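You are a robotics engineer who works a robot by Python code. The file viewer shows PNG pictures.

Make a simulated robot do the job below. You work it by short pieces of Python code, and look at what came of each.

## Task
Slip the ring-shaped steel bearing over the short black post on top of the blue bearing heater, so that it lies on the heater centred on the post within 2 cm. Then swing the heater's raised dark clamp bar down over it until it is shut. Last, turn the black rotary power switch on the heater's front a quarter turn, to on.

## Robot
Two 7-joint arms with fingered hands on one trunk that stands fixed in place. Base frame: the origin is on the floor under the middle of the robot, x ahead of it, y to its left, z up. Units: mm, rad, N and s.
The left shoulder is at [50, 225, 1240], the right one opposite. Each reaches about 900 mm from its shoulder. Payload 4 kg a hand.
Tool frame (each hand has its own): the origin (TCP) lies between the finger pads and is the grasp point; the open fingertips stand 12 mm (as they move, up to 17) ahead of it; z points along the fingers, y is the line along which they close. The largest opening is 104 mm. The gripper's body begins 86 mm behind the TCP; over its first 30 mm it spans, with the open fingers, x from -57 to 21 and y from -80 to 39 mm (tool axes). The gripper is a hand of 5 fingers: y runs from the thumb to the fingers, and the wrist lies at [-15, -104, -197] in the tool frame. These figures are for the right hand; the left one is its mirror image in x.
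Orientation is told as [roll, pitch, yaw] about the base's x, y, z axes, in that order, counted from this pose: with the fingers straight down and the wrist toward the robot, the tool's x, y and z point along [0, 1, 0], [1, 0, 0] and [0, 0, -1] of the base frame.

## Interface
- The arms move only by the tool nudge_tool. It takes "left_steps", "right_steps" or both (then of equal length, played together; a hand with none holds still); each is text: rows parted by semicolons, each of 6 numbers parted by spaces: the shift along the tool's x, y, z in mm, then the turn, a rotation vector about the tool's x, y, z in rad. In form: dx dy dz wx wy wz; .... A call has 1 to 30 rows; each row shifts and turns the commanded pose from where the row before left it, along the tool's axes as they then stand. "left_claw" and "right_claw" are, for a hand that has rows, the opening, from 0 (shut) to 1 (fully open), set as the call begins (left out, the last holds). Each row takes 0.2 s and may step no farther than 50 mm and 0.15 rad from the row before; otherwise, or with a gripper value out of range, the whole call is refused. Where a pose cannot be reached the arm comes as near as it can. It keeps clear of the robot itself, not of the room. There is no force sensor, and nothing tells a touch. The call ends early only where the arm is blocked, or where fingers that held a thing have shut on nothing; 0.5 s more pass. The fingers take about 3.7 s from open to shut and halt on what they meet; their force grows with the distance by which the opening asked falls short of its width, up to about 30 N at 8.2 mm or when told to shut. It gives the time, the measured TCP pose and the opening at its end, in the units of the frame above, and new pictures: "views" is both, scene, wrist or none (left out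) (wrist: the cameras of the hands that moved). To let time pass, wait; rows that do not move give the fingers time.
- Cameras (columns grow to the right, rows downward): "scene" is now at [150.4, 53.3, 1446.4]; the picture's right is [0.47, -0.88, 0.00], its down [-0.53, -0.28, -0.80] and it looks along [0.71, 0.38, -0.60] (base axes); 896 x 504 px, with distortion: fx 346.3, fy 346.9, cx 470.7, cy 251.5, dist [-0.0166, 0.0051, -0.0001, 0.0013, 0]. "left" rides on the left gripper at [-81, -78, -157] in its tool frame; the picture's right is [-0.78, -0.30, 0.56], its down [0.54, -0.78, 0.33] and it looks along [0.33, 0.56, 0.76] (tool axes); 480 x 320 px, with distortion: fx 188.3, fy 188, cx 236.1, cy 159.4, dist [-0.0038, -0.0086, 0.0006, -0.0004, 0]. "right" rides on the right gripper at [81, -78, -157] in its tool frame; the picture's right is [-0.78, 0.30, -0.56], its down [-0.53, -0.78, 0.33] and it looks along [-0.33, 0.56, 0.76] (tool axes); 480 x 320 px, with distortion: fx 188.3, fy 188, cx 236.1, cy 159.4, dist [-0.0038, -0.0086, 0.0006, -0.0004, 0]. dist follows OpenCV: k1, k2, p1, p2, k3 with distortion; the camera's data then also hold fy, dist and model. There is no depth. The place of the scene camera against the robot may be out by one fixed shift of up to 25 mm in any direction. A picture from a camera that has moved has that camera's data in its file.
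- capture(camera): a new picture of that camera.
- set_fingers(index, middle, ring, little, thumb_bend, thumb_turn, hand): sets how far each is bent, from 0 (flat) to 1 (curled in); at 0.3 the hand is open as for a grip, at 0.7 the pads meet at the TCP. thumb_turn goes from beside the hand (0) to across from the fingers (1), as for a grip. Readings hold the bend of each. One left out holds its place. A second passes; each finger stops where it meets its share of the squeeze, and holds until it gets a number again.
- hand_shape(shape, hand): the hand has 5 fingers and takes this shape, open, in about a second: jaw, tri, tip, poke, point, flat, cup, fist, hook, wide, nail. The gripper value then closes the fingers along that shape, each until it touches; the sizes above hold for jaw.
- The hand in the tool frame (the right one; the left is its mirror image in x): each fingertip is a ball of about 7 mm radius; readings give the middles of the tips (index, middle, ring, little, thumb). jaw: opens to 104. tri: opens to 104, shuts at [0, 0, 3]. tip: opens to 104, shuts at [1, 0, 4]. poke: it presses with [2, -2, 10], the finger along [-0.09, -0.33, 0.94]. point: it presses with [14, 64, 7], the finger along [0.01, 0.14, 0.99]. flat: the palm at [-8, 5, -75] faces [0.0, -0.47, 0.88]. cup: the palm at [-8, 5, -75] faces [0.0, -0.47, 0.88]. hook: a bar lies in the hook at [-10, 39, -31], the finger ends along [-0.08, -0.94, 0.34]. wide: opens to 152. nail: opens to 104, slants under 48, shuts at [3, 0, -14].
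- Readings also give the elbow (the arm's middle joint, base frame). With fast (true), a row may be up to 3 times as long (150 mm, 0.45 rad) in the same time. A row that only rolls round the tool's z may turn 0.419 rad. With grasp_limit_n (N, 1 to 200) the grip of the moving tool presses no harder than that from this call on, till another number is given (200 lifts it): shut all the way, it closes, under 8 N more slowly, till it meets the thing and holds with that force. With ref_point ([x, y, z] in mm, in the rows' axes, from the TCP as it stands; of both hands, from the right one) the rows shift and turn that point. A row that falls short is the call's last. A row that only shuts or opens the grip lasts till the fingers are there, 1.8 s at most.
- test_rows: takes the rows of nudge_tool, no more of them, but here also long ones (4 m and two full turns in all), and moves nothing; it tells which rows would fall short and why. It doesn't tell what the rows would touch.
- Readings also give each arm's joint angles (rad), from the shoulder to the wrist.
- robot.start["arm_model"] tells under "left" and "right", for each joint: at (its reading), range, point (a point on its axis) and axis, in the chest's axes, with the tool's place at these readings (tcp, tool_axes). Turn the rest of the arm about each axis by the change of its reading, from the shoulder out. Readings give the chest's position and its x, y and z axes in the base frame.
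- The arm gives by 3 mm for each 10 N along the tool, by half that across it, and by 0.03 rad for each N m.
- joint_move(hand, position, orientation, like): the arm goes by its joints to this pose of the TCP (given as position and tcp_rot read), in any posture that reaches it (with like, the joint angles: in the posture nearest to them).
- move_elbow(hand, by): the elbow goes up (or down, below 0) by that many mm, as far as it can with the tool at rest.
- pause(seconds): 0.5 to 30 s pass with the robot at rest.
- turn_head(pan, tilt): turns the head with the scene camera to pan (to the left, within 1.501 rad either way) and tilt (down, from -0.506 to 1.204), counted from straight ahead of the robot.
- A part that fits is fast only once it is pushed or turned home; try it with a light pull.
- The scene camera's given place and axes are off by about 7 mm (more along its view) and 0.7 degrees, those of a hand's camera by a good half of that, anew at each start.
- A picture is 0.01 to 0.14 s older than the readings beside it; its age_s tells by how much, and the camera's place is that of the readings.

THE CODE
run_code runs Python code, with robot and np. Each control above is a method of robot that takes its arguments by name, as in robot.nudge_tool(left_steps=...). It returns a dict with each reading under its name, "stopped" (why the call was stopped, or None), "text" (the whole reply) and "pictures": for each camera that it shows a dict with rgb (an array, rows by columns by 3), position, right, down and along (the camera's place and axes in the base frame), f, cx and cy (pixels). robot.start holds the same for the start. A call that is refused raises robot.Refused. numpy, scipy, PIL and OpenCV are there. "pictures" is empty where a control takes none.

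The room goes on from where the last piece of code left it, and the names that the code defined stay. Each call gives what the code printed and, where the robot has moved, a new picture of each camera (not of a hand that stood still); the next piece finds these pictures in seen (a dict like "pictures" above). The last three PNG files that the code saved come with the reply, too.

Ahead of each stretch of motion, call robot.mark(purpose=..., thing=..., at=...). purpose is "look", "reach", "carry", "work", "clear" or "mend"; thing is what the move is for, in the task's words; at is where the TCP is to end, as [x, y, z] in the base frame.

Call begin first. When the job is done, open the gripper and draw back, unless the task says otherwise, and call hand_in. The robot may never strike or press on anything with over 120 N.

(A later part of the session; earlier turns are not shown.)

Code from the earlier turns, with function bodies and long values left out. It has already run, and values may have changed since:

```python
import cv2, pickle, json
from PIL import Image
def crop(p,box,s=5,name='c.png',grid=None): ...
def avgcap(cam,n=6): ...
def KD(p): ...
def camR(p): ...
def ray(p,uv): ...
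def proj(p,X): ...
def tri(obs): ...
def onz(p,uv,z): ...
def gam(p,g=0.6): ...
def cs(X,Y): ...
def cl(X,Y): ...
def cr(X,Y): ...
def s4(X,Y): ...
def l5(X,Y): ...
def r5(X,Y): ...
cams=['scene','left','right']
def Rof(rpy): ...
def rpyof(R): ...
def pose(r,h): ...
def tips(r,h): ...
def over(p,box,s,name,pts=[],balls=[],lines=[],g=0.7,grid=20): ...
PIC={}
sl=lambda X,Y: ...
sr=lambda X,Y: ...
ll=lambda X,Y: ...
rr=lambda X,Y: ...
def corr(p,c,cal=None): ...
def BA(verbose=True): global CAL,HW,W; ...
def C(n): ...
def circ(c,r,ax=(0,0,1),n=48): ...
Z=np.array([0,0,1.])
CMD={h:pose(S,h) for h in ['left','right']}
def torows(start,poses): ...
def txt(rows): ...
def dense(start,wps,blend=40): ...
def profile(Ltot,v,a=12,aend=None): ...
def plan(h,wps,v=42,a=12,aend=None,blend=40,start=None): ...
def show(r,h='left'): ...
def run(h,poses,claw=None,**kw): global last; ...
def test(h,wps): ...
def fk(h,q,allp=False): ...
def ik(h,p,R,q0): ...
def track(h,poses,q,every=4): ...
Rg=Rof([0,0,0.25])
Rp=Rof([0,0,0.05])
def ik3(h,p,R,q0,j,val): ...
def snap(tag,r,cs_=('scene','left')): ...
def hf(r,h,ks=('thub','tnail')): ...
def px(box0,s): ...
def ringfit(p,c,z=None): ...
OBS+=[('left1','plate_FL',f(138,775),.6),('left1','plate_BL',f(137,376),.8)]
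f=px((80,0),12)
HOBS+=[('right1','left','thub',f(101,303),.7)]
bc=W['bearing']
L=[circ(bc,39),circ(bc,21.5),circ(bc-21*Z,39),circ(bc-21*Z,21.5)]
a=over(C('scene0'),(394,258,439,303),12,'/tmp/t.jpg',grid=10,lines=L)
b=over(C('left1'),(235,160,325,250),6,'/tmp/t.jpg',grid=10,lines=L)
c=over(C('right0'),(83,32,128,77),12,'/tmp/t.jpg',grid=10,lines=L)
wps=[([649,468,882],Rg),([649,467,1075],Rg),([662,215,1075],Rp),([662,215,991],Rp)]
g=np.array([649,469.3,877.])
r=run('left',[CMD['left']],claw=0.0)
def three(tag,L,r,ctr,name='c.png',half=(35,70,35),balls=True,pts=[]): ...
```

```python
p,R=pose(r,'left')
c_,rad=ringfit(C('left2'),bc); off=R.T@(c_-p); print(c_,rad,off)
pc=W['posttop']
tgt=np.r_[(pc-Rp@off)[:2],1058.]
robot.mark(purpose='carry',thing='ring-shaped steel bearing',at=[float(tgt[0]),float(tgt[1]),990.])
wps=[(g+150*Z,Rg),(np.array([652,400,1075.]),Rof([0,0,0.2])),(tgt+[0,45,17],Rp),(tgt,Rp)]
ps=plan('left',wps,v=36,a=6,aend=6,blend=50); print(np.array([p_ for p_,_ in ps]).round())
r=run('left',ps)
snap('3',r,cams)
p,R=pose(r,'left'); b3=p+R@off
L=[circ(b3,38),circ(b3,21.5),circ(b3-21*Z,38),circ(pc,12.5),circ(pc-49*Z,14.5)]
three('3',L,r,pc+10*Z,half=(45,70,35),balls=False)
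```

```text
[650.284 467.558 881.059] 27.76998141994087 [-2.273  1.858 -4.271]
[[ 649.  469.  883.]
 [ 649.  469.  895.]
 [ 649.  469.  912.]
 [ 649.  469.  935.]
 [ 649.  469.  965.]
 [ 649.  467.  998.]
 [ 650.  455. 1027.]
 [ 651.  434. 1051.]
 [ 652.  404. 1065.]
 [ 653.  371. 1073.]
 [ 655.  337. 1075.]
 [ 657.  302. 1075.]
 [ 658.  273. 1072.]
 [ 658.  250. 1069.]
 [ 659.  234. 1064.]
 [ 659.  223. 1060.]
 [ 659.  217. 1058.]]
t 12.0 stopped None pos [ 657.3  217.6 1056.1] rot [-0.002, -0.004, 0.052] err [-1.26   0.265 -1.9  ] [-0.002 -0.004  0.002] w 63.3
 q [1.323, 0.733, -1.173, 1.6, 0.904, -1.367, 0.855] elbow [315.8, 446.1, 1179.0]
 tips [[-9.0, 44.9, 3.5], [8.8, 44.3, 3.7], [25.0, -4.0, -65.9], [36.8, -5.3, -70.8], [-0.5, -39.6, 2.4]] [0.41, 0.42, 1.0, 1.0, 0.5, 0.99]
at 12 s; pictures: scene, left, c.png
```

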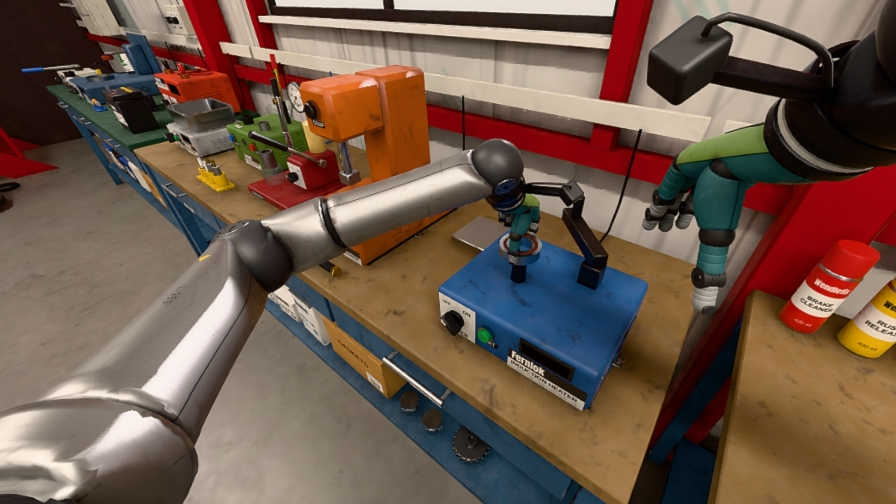

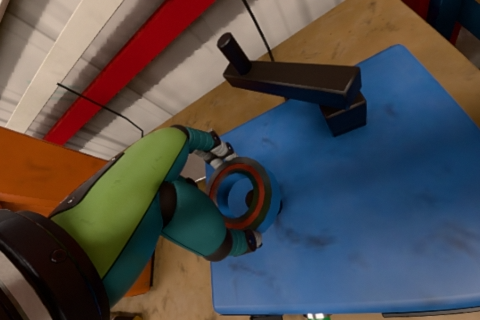

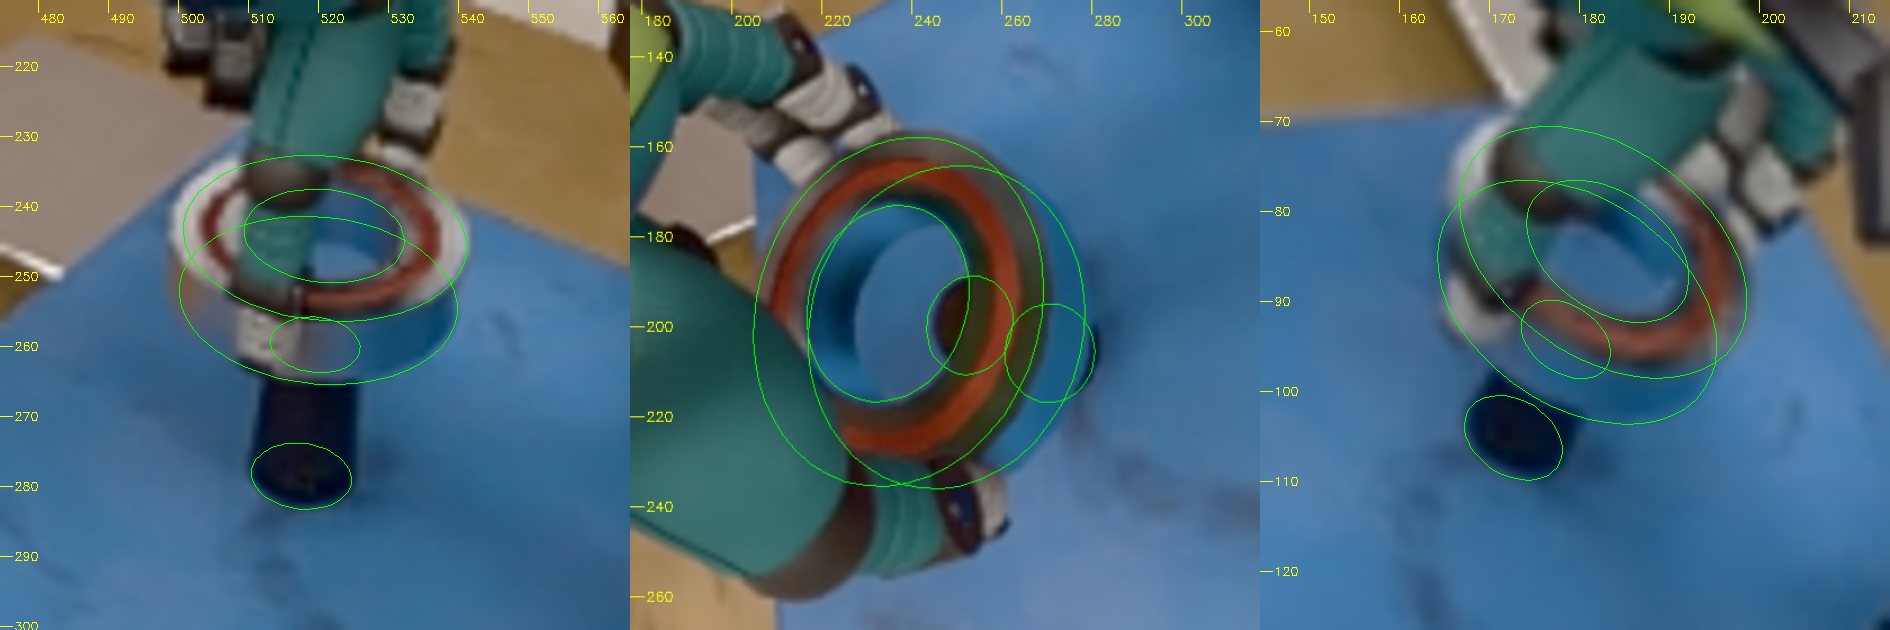

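```python
over(C('left3'),(210,20,380,150),7,'a.png',g=.5,grid=10,pts=[W[k] for k in W if k[:3] in('bar','blk','peg')])
over(C('left2'),(195,0,325,95),7,'b.png',g=.7,grid=10,pts=[W[k] for k in W if k[:3] in('pla',)])
def rect(p,c,half=48,step=.16):
    g_=np.arange(-half,half,step); X,Y=np.meshgrid(g_,g_); Pw=np.c_[-Y.ravel()+c[0],-X.ravel()+c[1],np.full(X.size,c[2])]
    uv=proj(p,Pw).astype(np.float32); im=cv2.remap(gam(p,.7),uv[:,0].reshape(X.shape),uv[:,1].reshape(X.shape),cv2.INTER_CUBIC)
    n=len(g_)//2
    for rr_ in (21.5,29.3,38.5): cv2.circle(im,(n,n),int(rr_/step),(0,255,0),1)
    return im
cc=b3+[0,2.5,-2]
Image.fromarray(np.hstack([rect(C(c+'3'),cc) for c in cams])).save('c.png'); print(cc)
```

```text
[ 659.256  217.934 1058.383]
at 12 s; pictures: a.png, b.png, c.png
```

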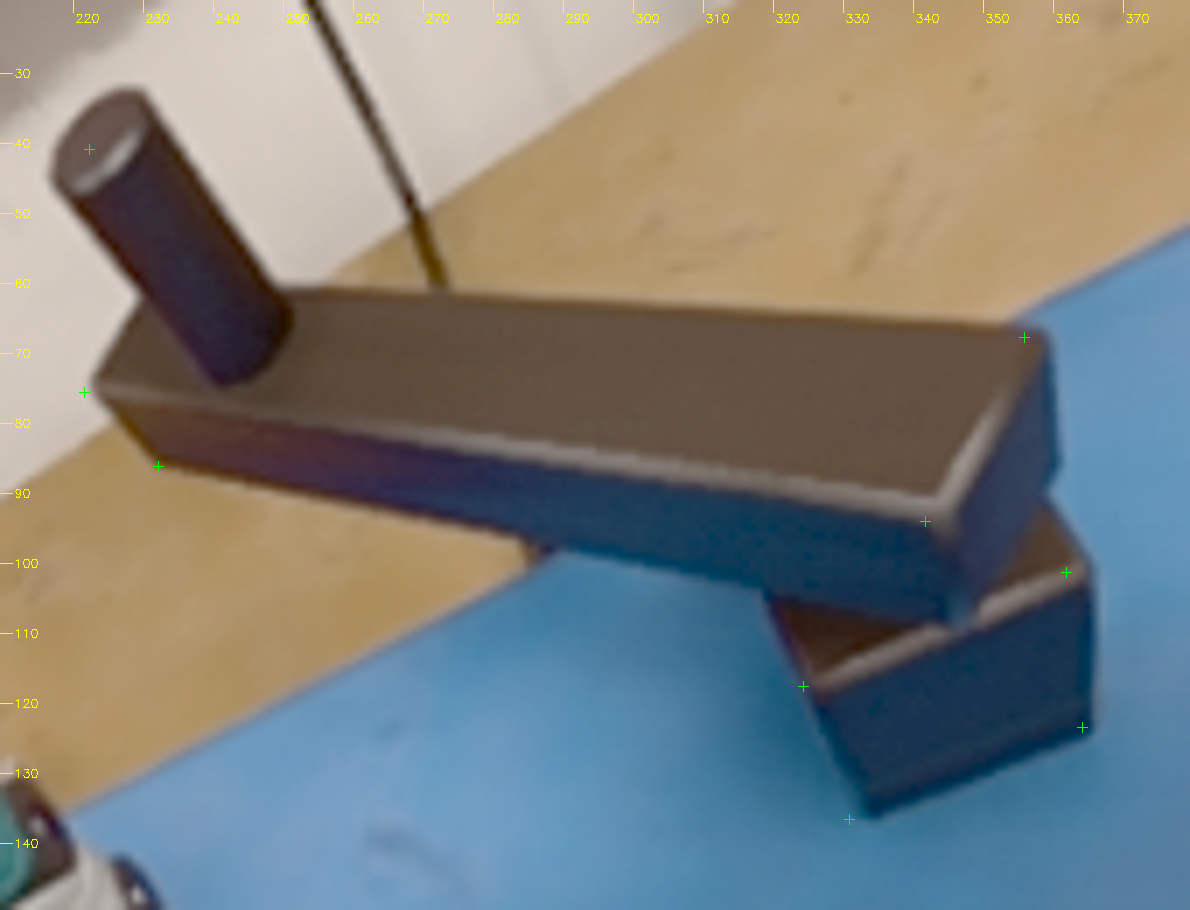

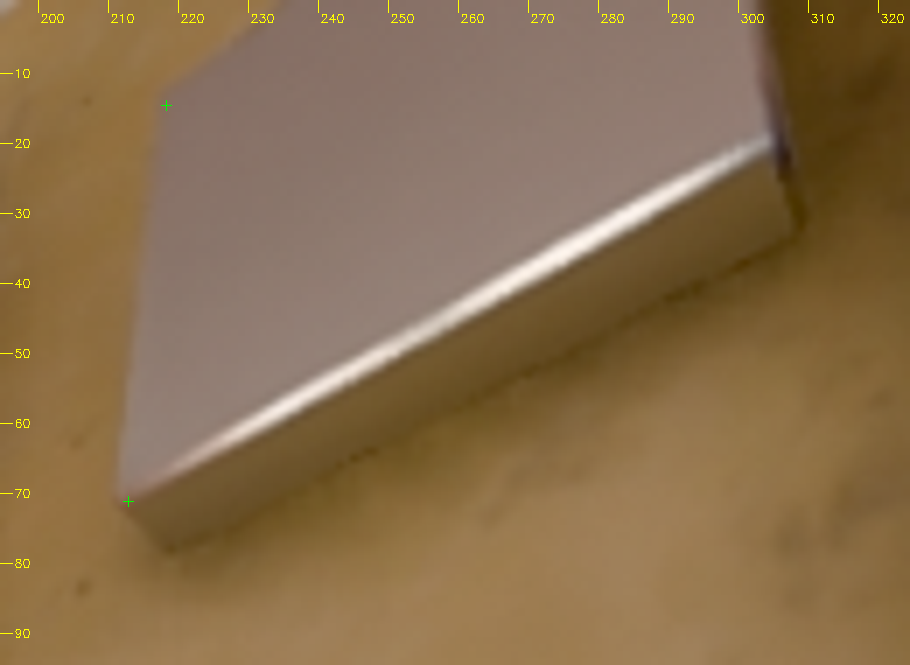

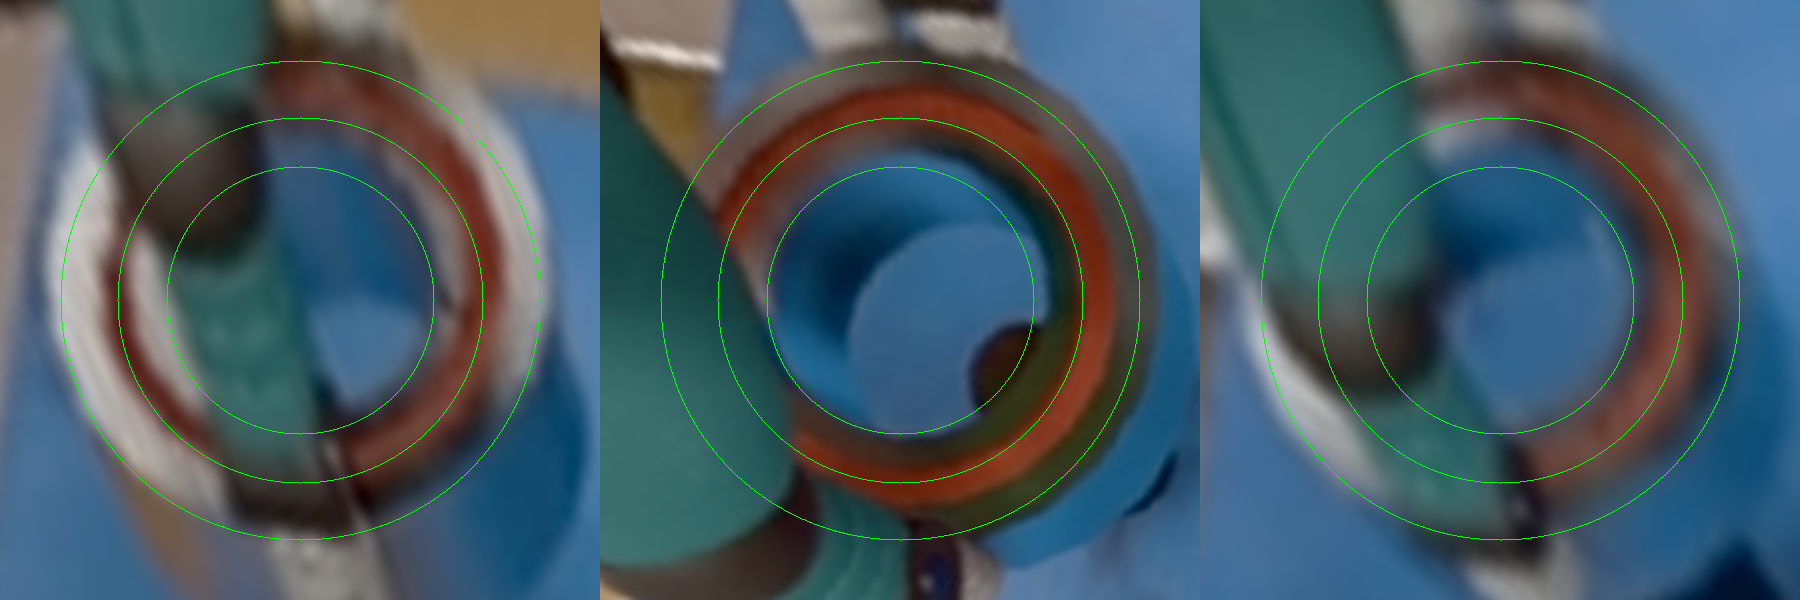

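```python
f=px((210,20),7)
OBS+=[('left3','pegtop',f(99,141),.6),('left3','bar_far_FT',f(92,385),.7),('left3','bar_far_FB',f(157,462),.7),('left3','bar_near_FT',f(944,510),.9),('left3','bar_near_BT',f(1046,328),.9),('left3','blk_FLB',f(868,820),.9),('left3','blk_FRB',f(1096,733),.9),('left3','blk_FLT',f(818,686),.9),('left3','blk_FRT',f(1090,572),.9)]
f=px((195,0),7); OBS+=[('left2','plate_FL',f(118,505),.8),('left2','plate_BL',f(163,95),.8)]
BA()
pc=W['posttop']; htop=(W['blk_FLB'][2]+W['blk_FRB'][2])/2
t2=CMD['left'][0]+[1,-1.5,0]; t2[2]=htop+16.5
print(t2)
assert abs(htop-973)<4
robot.mark(purpose='carry',thing='ring-shaped steel bearing',at=t2.tolist())
r=run('left',plan('left',[(np.r_[t2[:2],1045],Rp),(t2,Rp)],v=12,a=5,aend=2,blend=8))
snap('4',r,cams)
b4=np.r_[pc[:2],htop+21]
L=[circ(b4,38.5),circ(b4-21*Z,38.5),circ(pc,12.5)]
three('4',L,r,b4,half=(45,70,35),balls=False)
```

```text
rms 0.48921265905982886
{'scene': array([ 4.657,  4.466, -5.444, -0.008, -0.006,  0.   ]), 'left': array([-0.274, -0.617,  1.382, -0.001,  0.006,  0.006]), 'right': array([ 1.993,  3.718, -0.126,  0.   , -0.003,  0.007])}
bar_far_FB [ 844.2  184.7 1024.6] [3.6 1.1 2.9]
bar_far_FT [ 841.8  184.6 1052.3] [2.8 1.1 2.1]
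bar_near_BT [ 712.3   63.1 1052.8] [2.1 0.8 2. ]
bar_near_FT [ 696.8   85.3 1052.2] [2.  0.7 2. ]
bearing [647.8 469.2 881. ] [1.4 1.2 2.3]
blk_FLB [703.1 104.9 975.3] [1.9 0.8 2.2]
blk_FLT [ 703.2  104.3 1022.2] [1.9 0.7 2.1]
blk_FRB [696.8  68.  975.5] [1.9 0.7 2.2]
blk_FRT [ 696.7   68.4 1022.2] [1.9 0.7 2. ]
green [527.1 226.  928.5] [1.8 1.  2.8]
lab_TL [559.2 342.6 963.9] [1.8 1.4 2.4]
lab_TR [543.8 252.4 964.2] [1.8 1.  2.4]
pegtop [ 816.2  151.2 1101.2] [3.1 0.9 2.1]
plate_BL [977.3 464.5 881. ] [3.7 1.6 2.5]
plate_FL [842.5 486.3 880.9] [2.8 1.7 2.5]
posttop [ 658.1  214.2 1022.8] [2.4 1.  2.5]
{'ihub': array([ 13. ,  51.7, -12.3]), 'ihub2': array([ 15.2,  43.3, -36.6]), 'itip': array([ 5.7, 57.7,  3.3]), 'mtip': array([-11.9,  58. ,   4. ]), 'rtip': array([-28.6,  58.6,  -0.4]), 'thub': array([  8.3, -54.6, -19.3]), 'tnail': array([ -1.6, -68.4,   1.8])}
[659.56  215.835 991.882]
t 14.3 stopped None pos [660.5 216.3 991.7] rot [-0.002, -0.004, 0.052] err [ 0.94   0.465 -0.182] [-0.002 -0.004  0.002] w 63.3
 q [1.229, 0.733, -1.22, 1.58, 0.827, -1.255, 0.894] elbow [310.2, 444.3, 1154.2]
 tips [[-9.0, 44.9, 3.5], [8.8, 44.3, 3.7], [25.0, -4.0, -65.9], [36.8, -5.3, -70.8], [-0.9, -39.7, 2.6]] [0.41, 0.42, 1.0, 1.0, 0.5, 0.99]
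at 14 s; pictures: scene, left, c.png
```

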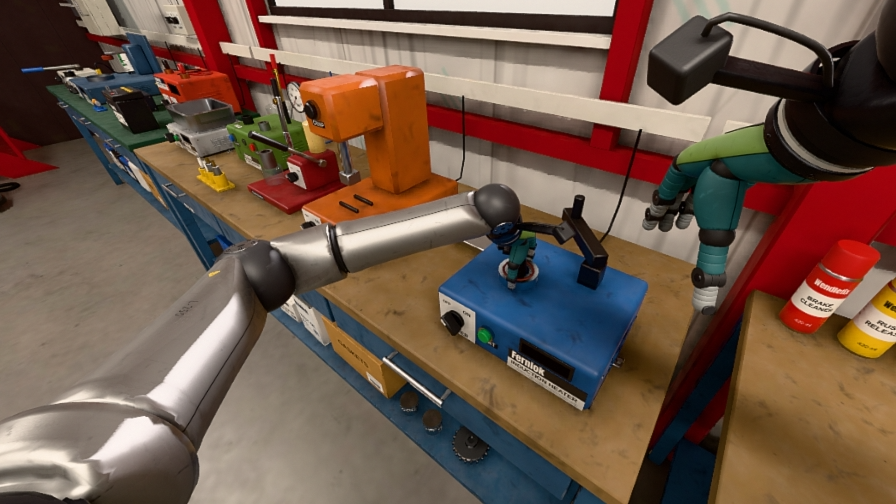

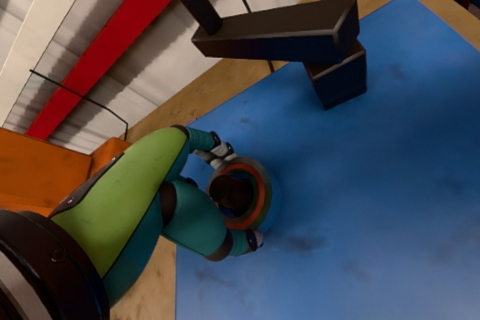

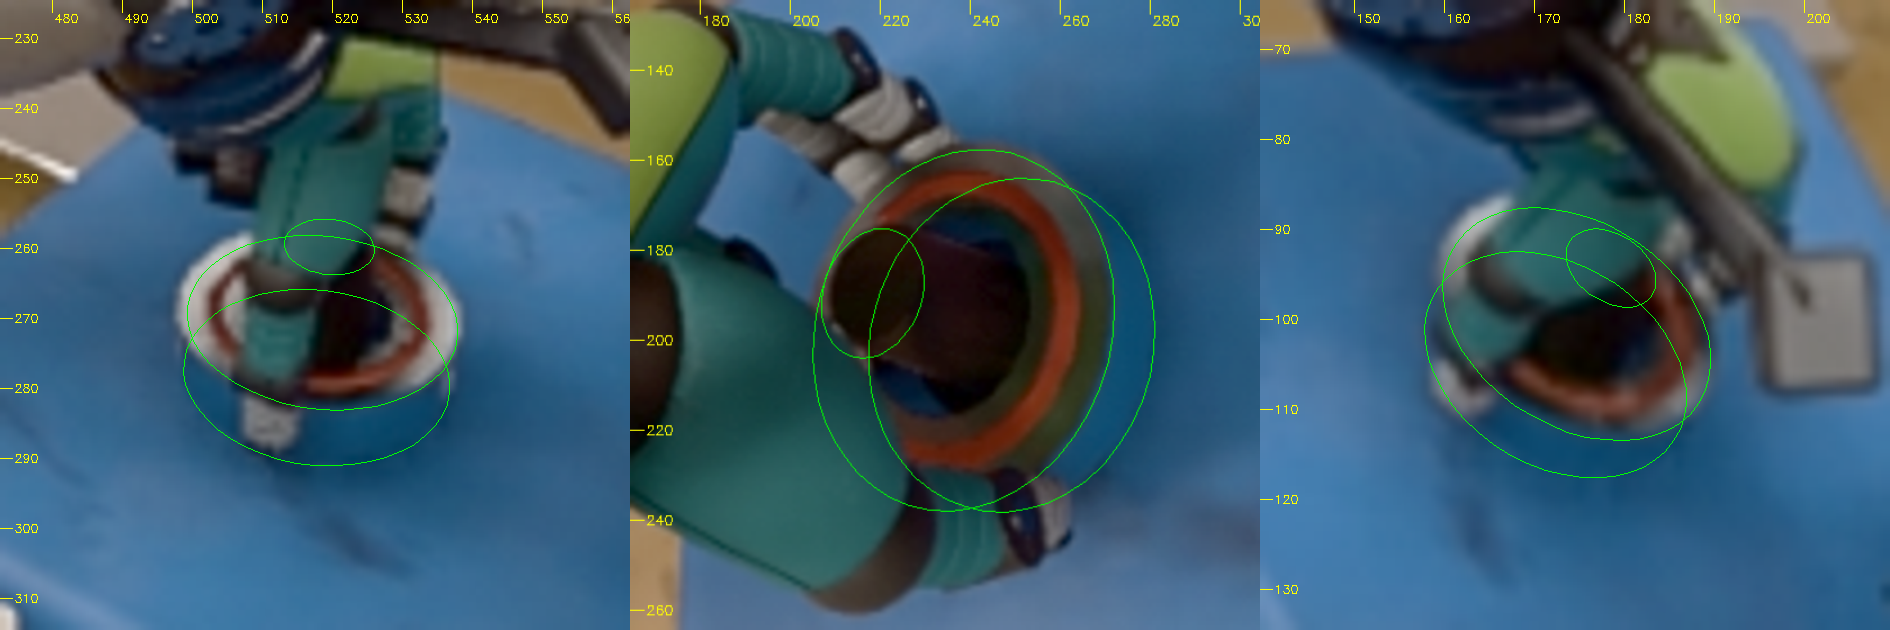

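```python
peg=W['pegtop']; piv=np.array([718.2,83.5,0])
Rb=lambda yaw:Rof([0.12,-0.2,yaw])
gp=np.r_[peg[:2],1081.]
a0=np.arctan2(*(gp-piv)[[1,0]]); a1=np.arctan2(*(pc-piv)[[1,0]]); rad=np.hypot(*(gp-piv)[:2]); print(np.degrees([a0,a1]),rad)
arc=lambda u:(np.array([piv[0]+rad*np.cos(a0+(a1-a0)*u),piv[1]+rad*np.sin(a0+(a1-a0)*u),gp[2]]),Rb(-0.6+0.85*u))
wps=[(t2+[0,0,85],Rp),(np.array([730,186,1140.]),Rof([0.06,-0.1,-0.27])),(gp+[-15,6,58],Rb(-0.6)),(gp+42*Z,Rb(-0.6))]
tr=test('left',wps+[arc(u) for u in np.linspace(0,1,6)])
assert 'every row is in reach' in tr['text']
robot.mark(purpose='clear',thing='ring-shaped steel bearing',at=(t2+85*Z).tolist())
r=run('left',[CMD['left']],claw=0.92)
robot.mark(purpose='reach',thing="heater's dark clamp bar",at=gp.tolist())
r=run('left',plan('left',wps,v=36,a=8,aend=8,blend=35))
snap('5',r,cams)
three('5',L,r,b4,half=(45,70,35),balls=False,name='a.png')
three('5',[circ(peg,9.5),circ(peg-49*Z,9.5)],r,peg,half=(45,70,35))
```

```text
[ 34.656 114.69 ] 119.10472655690803
every row is in reach
left fingertips at the last pose, as now bent (base frame): [[714.0, 195.0, 1085.0], [709.0, 212.0, 1087.0], [647.0, 204.0, 1147.0], [642.0, 214.0, 1153.0], [631.0, 182.0, 1070.0]]
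t 15.8 stopped None pos [658.8 214.9 991.6] rot [-0.002, -0.005, 0.052] err [-0.76  -0.935 -0.282] [-0.002 -0.005  0.002] w 96.9
 q [1.229, 0.733, -1.22, 1.581, 0.827, -1.255, 0.894] elbow [310.2, 444.3, 1154.2]
 tips [[-8.0, 54.1, 3.3], [8.9, 54.9, 4.0], [24.9, -7.2, -55.5], [37.5, -7.5, -63.7], [-1.2, -56.4, 2.5]] [0.33, 0.33, 0.96, 0.97, 0.32, 0.98]
t 18.9 stopped None pos [ 815.1  151.9 1121.7] rot [0.119, -0.198, -0.597] err [-1.073  0.671 -1.3  ] [0.    0.002 0.003] w 96.4
 q [1.477, 0.323, -1.054, 0.761, 1.246, -0.986, -0.284] elbow [388.7, 321.6, 1219.5]
 tips [[-7.2, 50.0, 5.2], [8.9, 54.9, 4.0], [24.7, -6.7, -54.9], [36.1, -8.9, -61.4], [-0.3, -54.9, 3.0]] [0.34, 0.33, 0.95, 0.96, 0.33, 0.97]
at 19 s; pictures: scene, left, a.png, c.png
```

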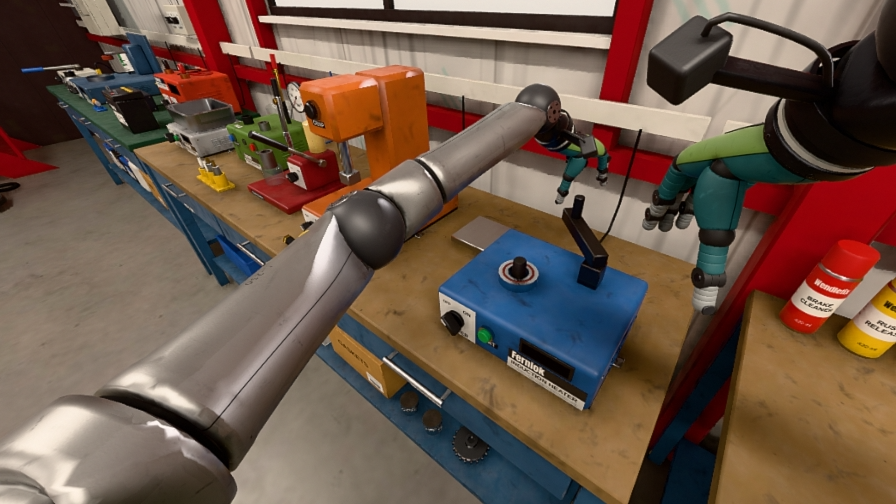

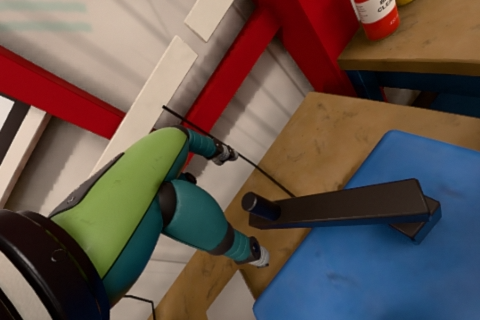

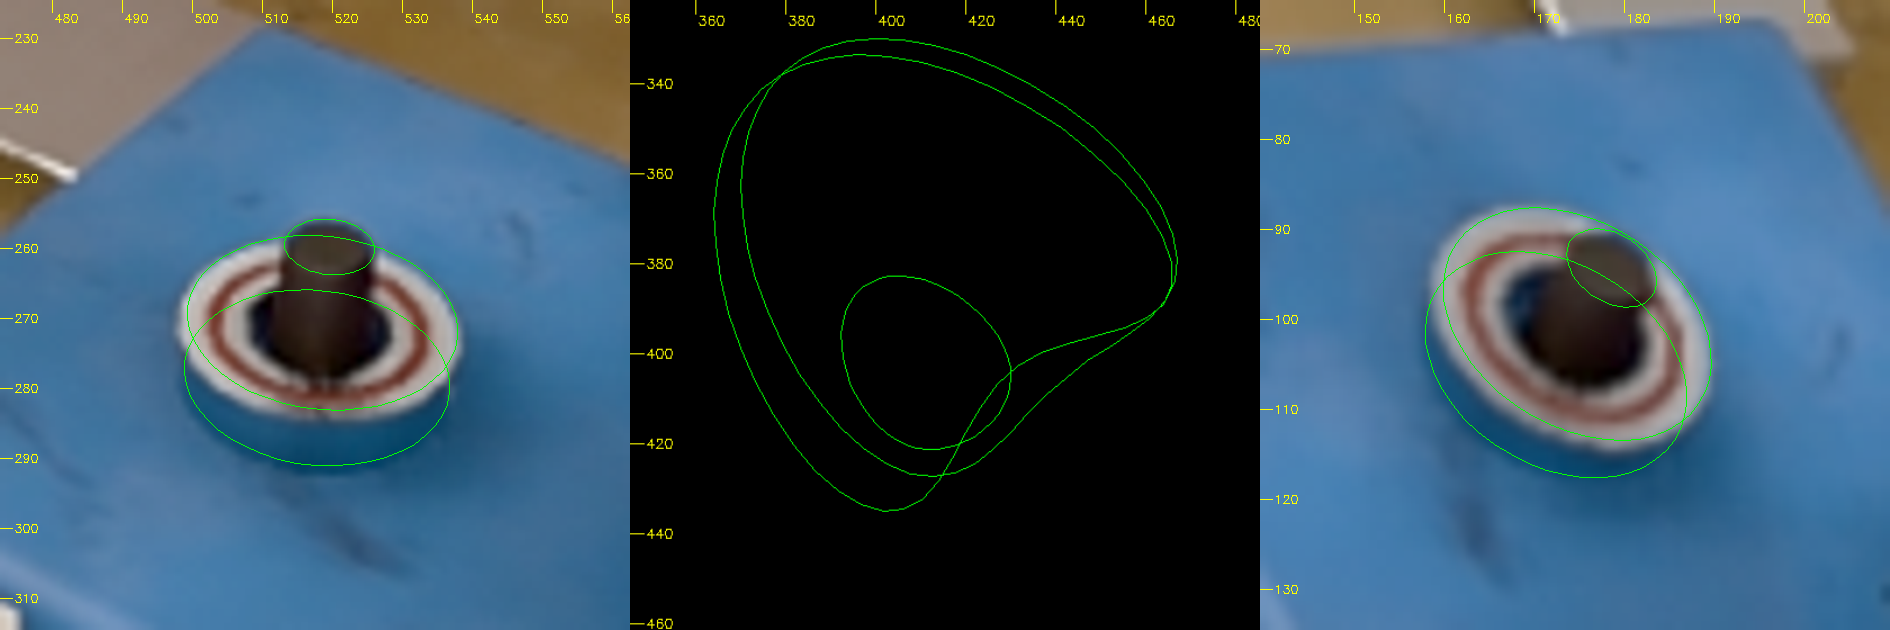

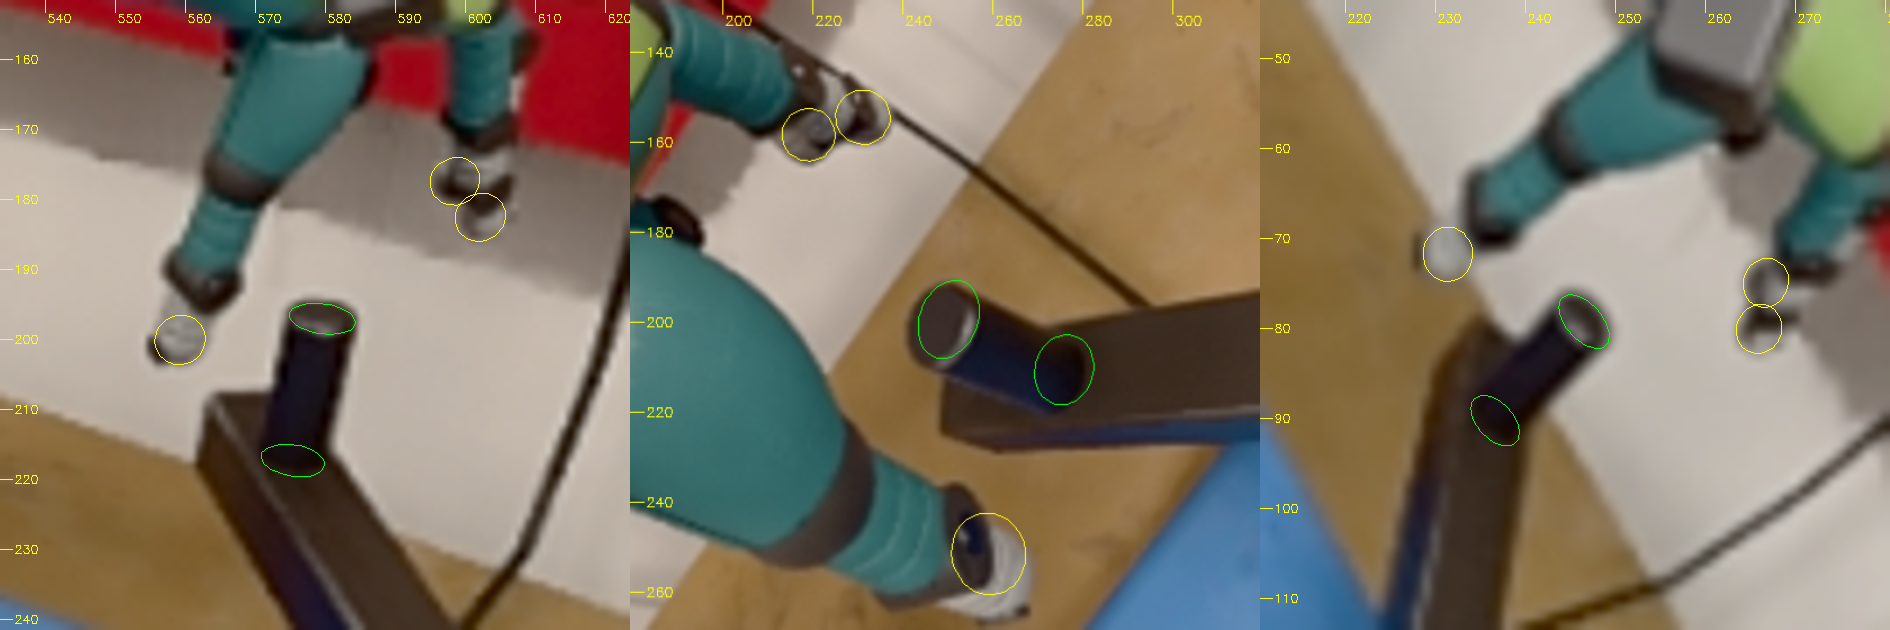

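```python
robot.mark(purpose='reach',thing="heater's dark clamp bar",at=gp.tolist())
r=run('left',plan('left',[arc(0)],v=12,a=5,aend=3),claw=0.42)
r=run('left',[CMD['left']],claw=0.0,grasp_limit_n=15)
snap('6',r,cams)
three('6',[circ(peg,9.5),circ(peg-49*Z,9.5)],r,peg,half=(45,70,35))
```

```text
t 20.5 stopped None pos [ 816.2  151.9 1080.4] rot [0.119, -0.198, -0.597] err [ 0.027  0.671 -0.6  ] [0.    0.002 0.003] w 40.6
 q [1.421, 0.337, -1.091, 0.778, 1.255, -0.916, -0.281] elbow [383.3, 323.2, 1199.5]
 tips [[-7.6, 26.6, 4.0], [8.8, 26.5, 3.4], [24.8, -7.4, -56.1], [37.2, -8.4, -63.3], [0.1, -26.2, 3.2]] [0.54, 0.55, 0.96, 0.97, 0.55, 1.0]
t 22.6 stopped None pos [ 815.5  151.8 1079.6] rot [0.119, -0.198, -0.597] err [-0.673  0.571 -1.4  ] [0.    0.002 0.003] w 13.6
 q [1.421, 0.335, -1.091, 0.778, 1.255, -0.916, -0.279] elbow [383.0, 324.9, 1197.3]
 tips [[-9.6, 10.4, 4.2], [9.2, 19.0, 3.6], [25.1, -7.2, -60.0], [35.9, -7.4, -66.1], [-1.4, -11.9, 2.6]] [0.67, 0.61, 0.98, 0.99, 0.65, 1.0]
at 23 s; pictures: scene, left, c.png
```

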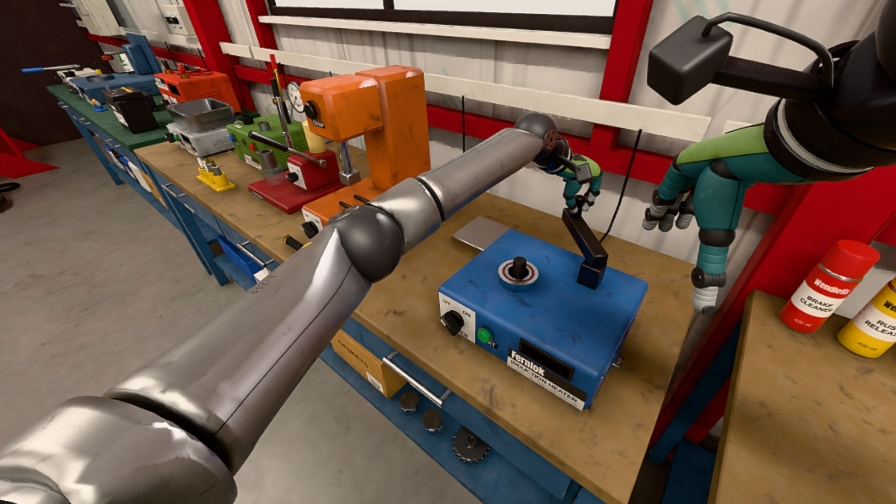

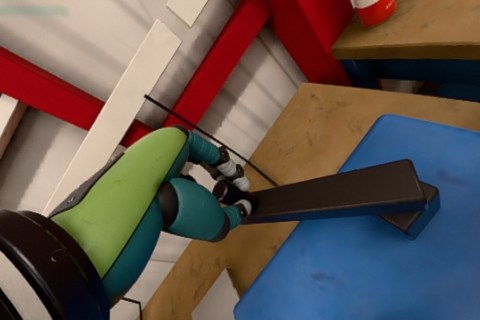

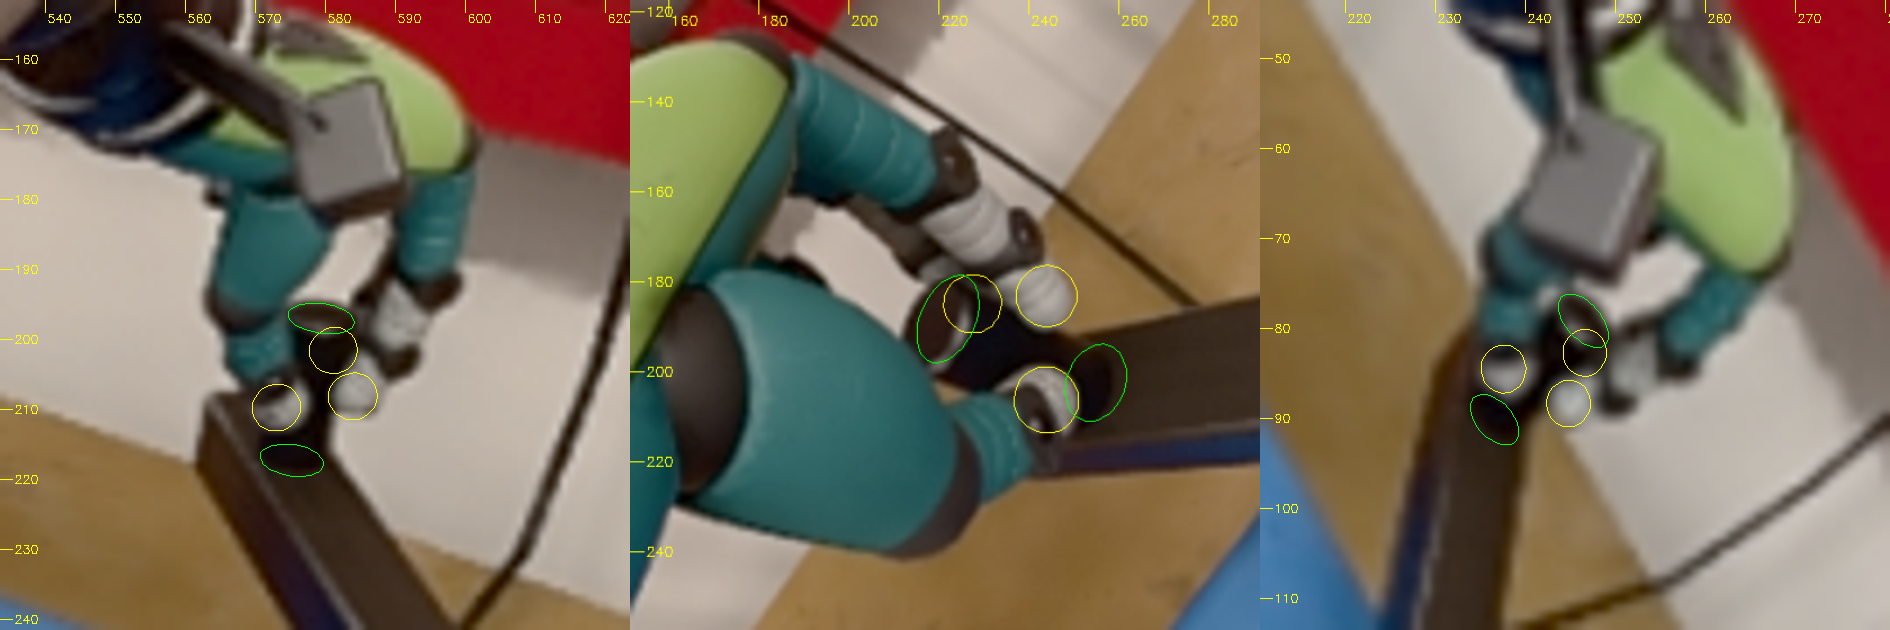

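```python
robot.mark(purpose='work',thing="heater's dark clamp bar",at=arc(1)[0].tolist())
Lt=rad*(a1-a0)
r=run('left',[arc(u/Lt) for u in profile(0.3*Lt,11,3,5)])
snap('7',r,cams)
def barlines(ang):
    e=np.array([np.cos(ang),np.sin(ang),0]); n=np.array([-e[1],e[0],0]); o=piv+1052.3*Z
    return [np.array([o+e*a+n*b for a,b in [(-16.5,-13.5),(159,-13.5),(159,13.5),(-16.5,13.5),(-16.5,-13.5)]]),circ(o+e*rad+49*Z,9.5)]
three('7',barlines(a0+.3*(a1-a0)),r,(arc(.3)[0]+piv+1050*Z)/2,half=(60,130,50))
```

```text
t 24.4 stopped None pos [ 778.7  181.5 1080.3] rot [0.115, -0.198, -0.349] err [-1.437 -3.734 -0.7  ] [-0.004  0.004 -0.005] w 12.7
 q [1.379, 0.51, -1.154, 1.138, 0.977, -0.986, 0.244] elbow [358.8, 380.3, 1186.2]
 tips [[-8.6, 8.5, 4.2], [9.1, 19.4, 4.2], [25.0, -5.3, -64.8], [37.0, -5.1, -70.9], [-3.0, -10.2, 1.6]] [0.69, 0.61, 1.0, 1.0, 0.66, 1.0]
at 24 s; pictures: scene, left, c.png
```

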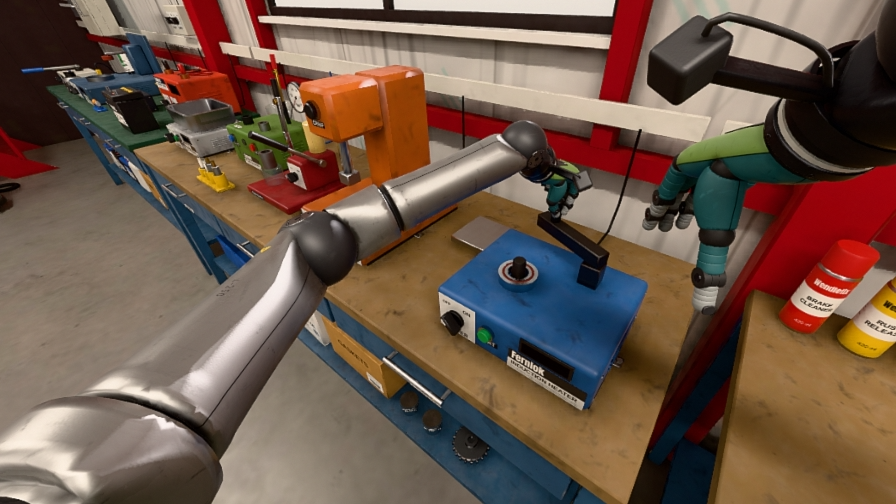

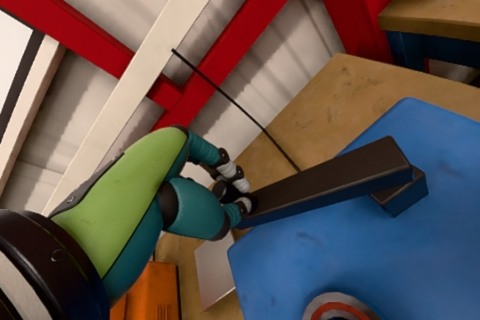

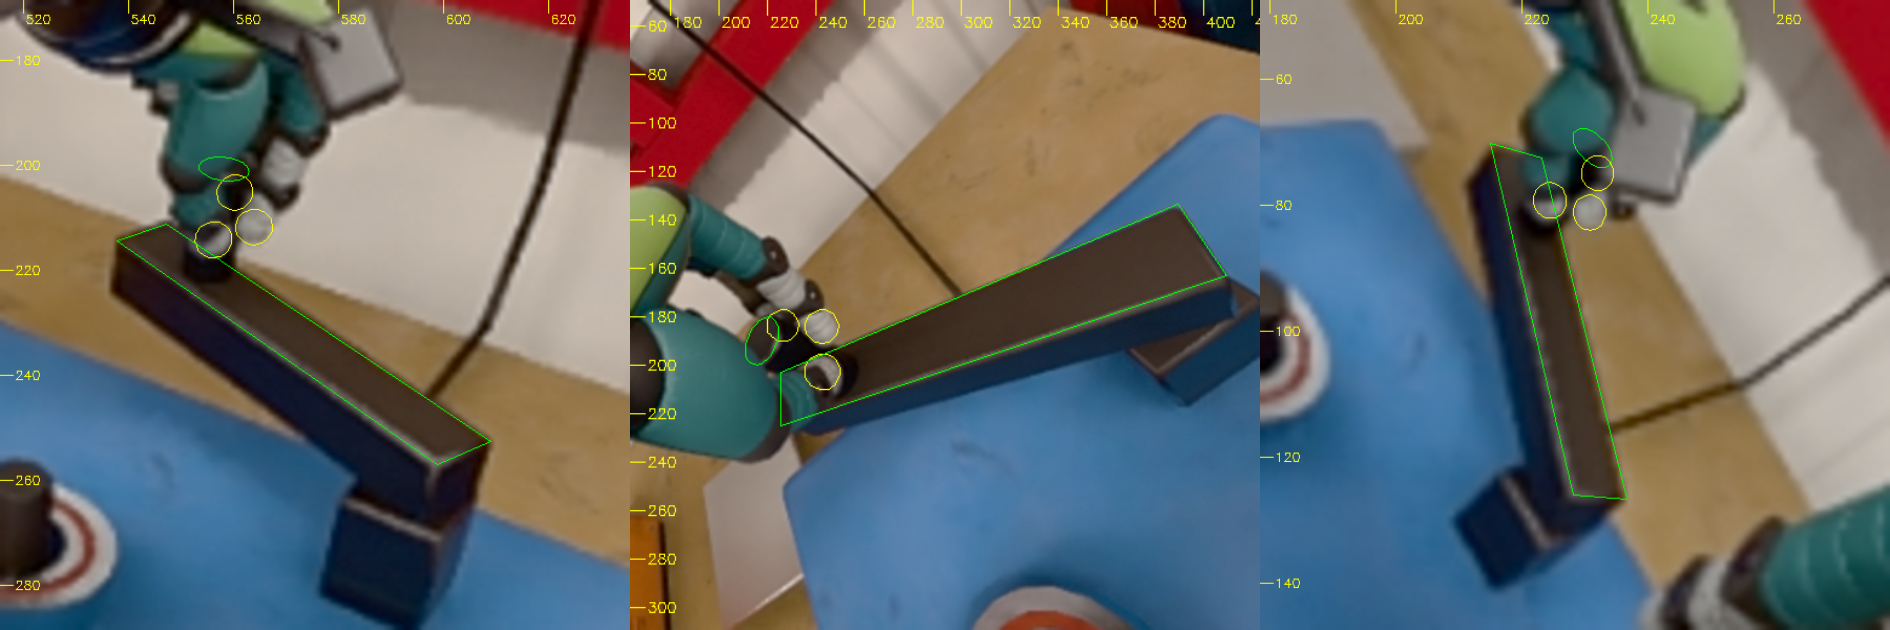

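```python
def arc2(u):
    p_,R_=arc(u); e=(p_-piv)*[1,1,0]/rad; return p_-e*2.0*min(1,(u-0.3)/0.1),R_
robot.mark(purpose='work',thing="heater's dark clamp bar",at=arc2(1)[0].tolist())
r=run('left',[arc2(0.3+u/Lt) for u in profile(0.7*Lt,13,5,2.5)])
snap('8',r,cams)
three('8',barlines(a1),r,(arc(1)[0]+piv+1050*Z)/2,half=(60,130,50))
def shift(n1,n2,box):
    g=lambda n:cv2.cvtColor(PIC[n][0]['rgb'],cv2.COLOR_RGB2GRAY)[box[1]:box[3],box[0]:box[2]].astype(np.float32)
    return cv2.phaseCorrelate(g(n1),g(n2),cv2.createHanningWindow((box[2]-box[0],box[3]-box[1]),cv2.CV_32F))
print(shift('scene0','scene8',(430,285,494,349)),shift('scene0','scene8',(520,345,584,409)))
```

```text
t 27.2 stopped None pos [ 671.8  186.1 1080.3] rot [0.114, -0.199, 0.247] err [ 2.516 -3.799 -0.7  ] [-0.006 -0.    -0.004] w 11.0
 q [1.34, 0.59, -1.211, 1.644, 0.564, -1.578, 1.11] elbow [344.2, 403.8, 1179.2]
 tips [[-8.9, 5.3, 3.1], [8.3, 19.4, 4.2], [25.0, -5.3, -64.8], [37.0, -5.1, -70.9], [-3.1, -7.5, 2.3]] [0.7, 0.6, 1.0, 1.0, 0.67, 1.0]
((-0.33708301614978353, -0.03292028296768024), 1.0091123506426811) ((-0.11238203157025595, -0.0831385305921799), 0.9940107082948089)
at 27 s; pictures: scene, left, c.png
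```

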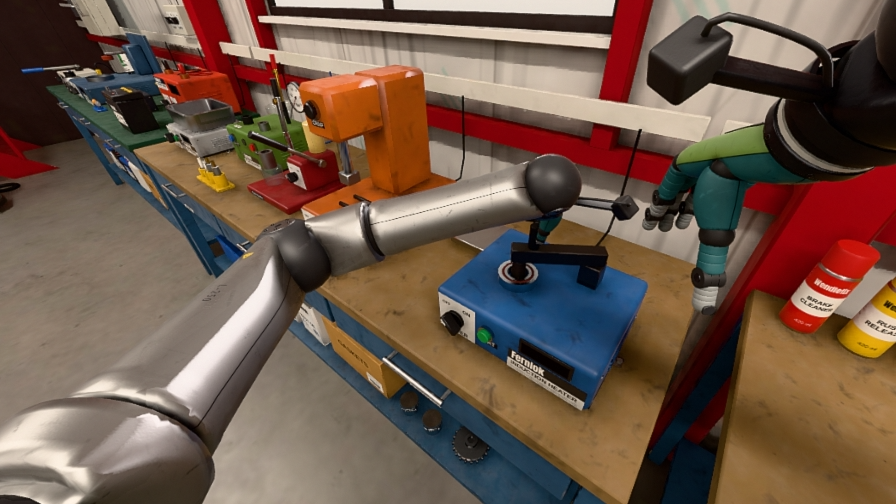

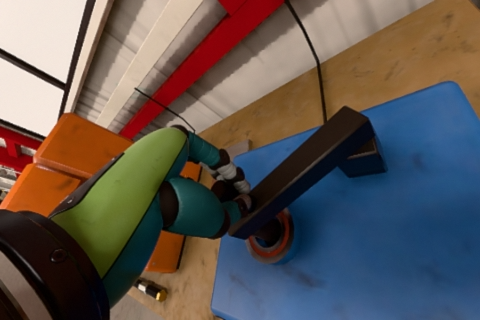

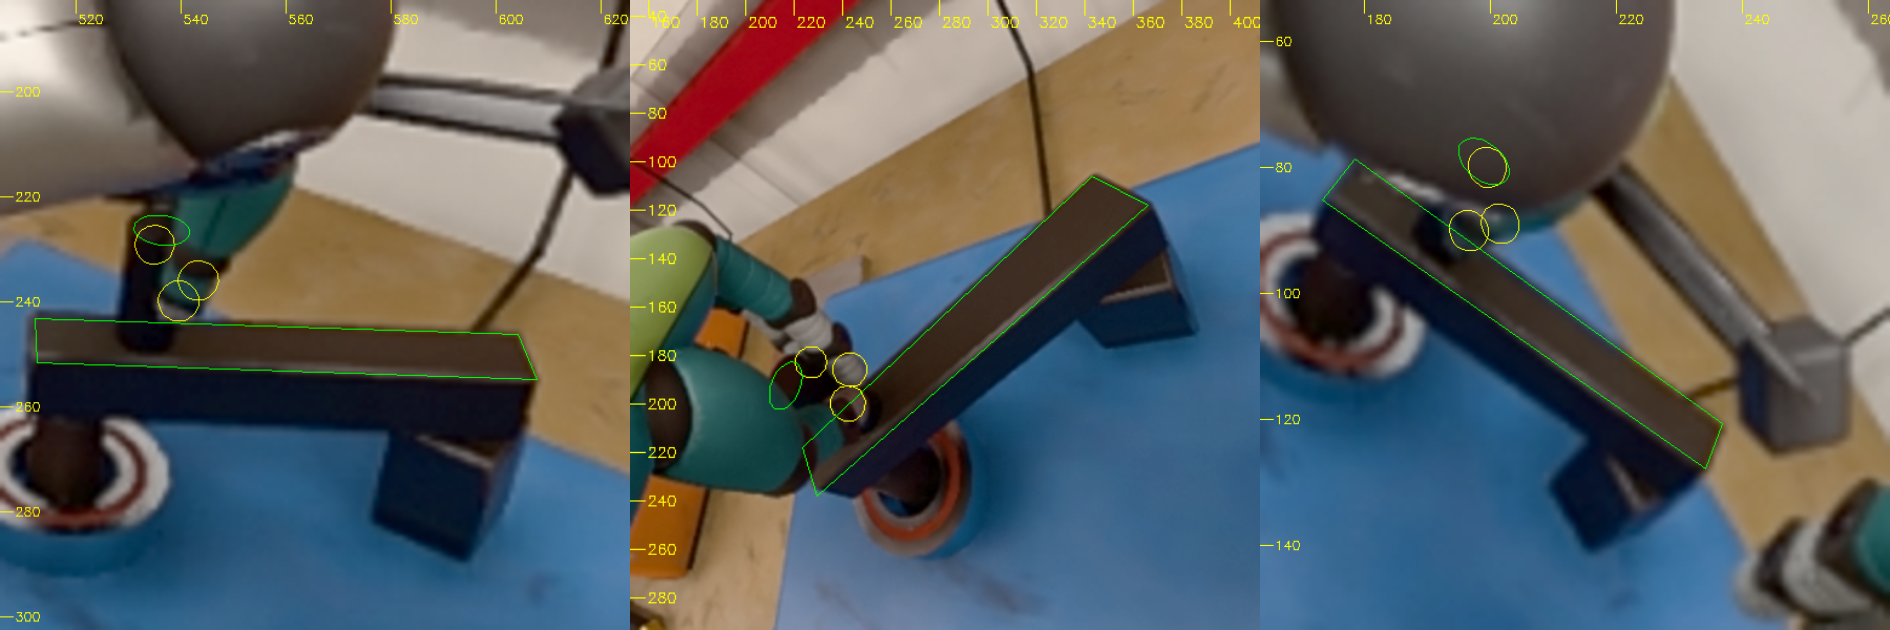

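```python
robot.mark(purpose='work',thing="heater's dark clamp bar",at=arc2(1.03)[0].tolist())
def arc3(u):
    p_,_=arc(u); e=(p_-piv)*[1,1,0]/rad; return p_-e*3.0,arc(1)[1]
r=run('left',[arc3(1.015),arc3(1.03)])
snap('9',r,cams)
three('9',barlines(a1),r,(arc(1)[0]+piv+1050*Z)/2,half=(60,130,50))
print(shift('scene0','scene9',(430,285,494,349)))
ims=[over(C(n),(495,230,555,290),10,'/tmp/t.jpg',g=.5,grid=10,lines=barlines(a1)[:1]) for n in ['scene8','scene9']]
ims2=[over(C(n),(155,65,215,125),10,'/tmp/t.jpg',g=.5,grid=10,lines=barlines(a1)[:1]) for n in ['right8','right9']]
Image.fromarray(np.vstack([np.hstack(ims),np.hstack(ims2)])).save('a.png')
```

```text
t 28.0 stopped None pos [ 667.9  185.4 1080.1] rot [0.117, -0.199, 0.25] err [ 2.575 -1.466 -0.9  ] [-0.003  0.    -0.001] w 10.9
 q [1.34, 0.59, -1.211, 1.656, 0.56, -1.592, 1.117] elbow [344.2, 403.8, 1179.2]
 tips [[-7.5, 5.4, 3.3], [6.8, 21.3, 3.6], [25.0, -5.3, -64.8], [37.0, -5.1, -70.9], [-0.7, -5.5, 1.0]] [0.71, 0.58, 1.0, 1.0, 0.67, 1.0]
((-0.16413209973482878, -0.009866011357658522), 0.9987392770126462)
at 28 s; pictures: scene, left, c.png, a.png
```

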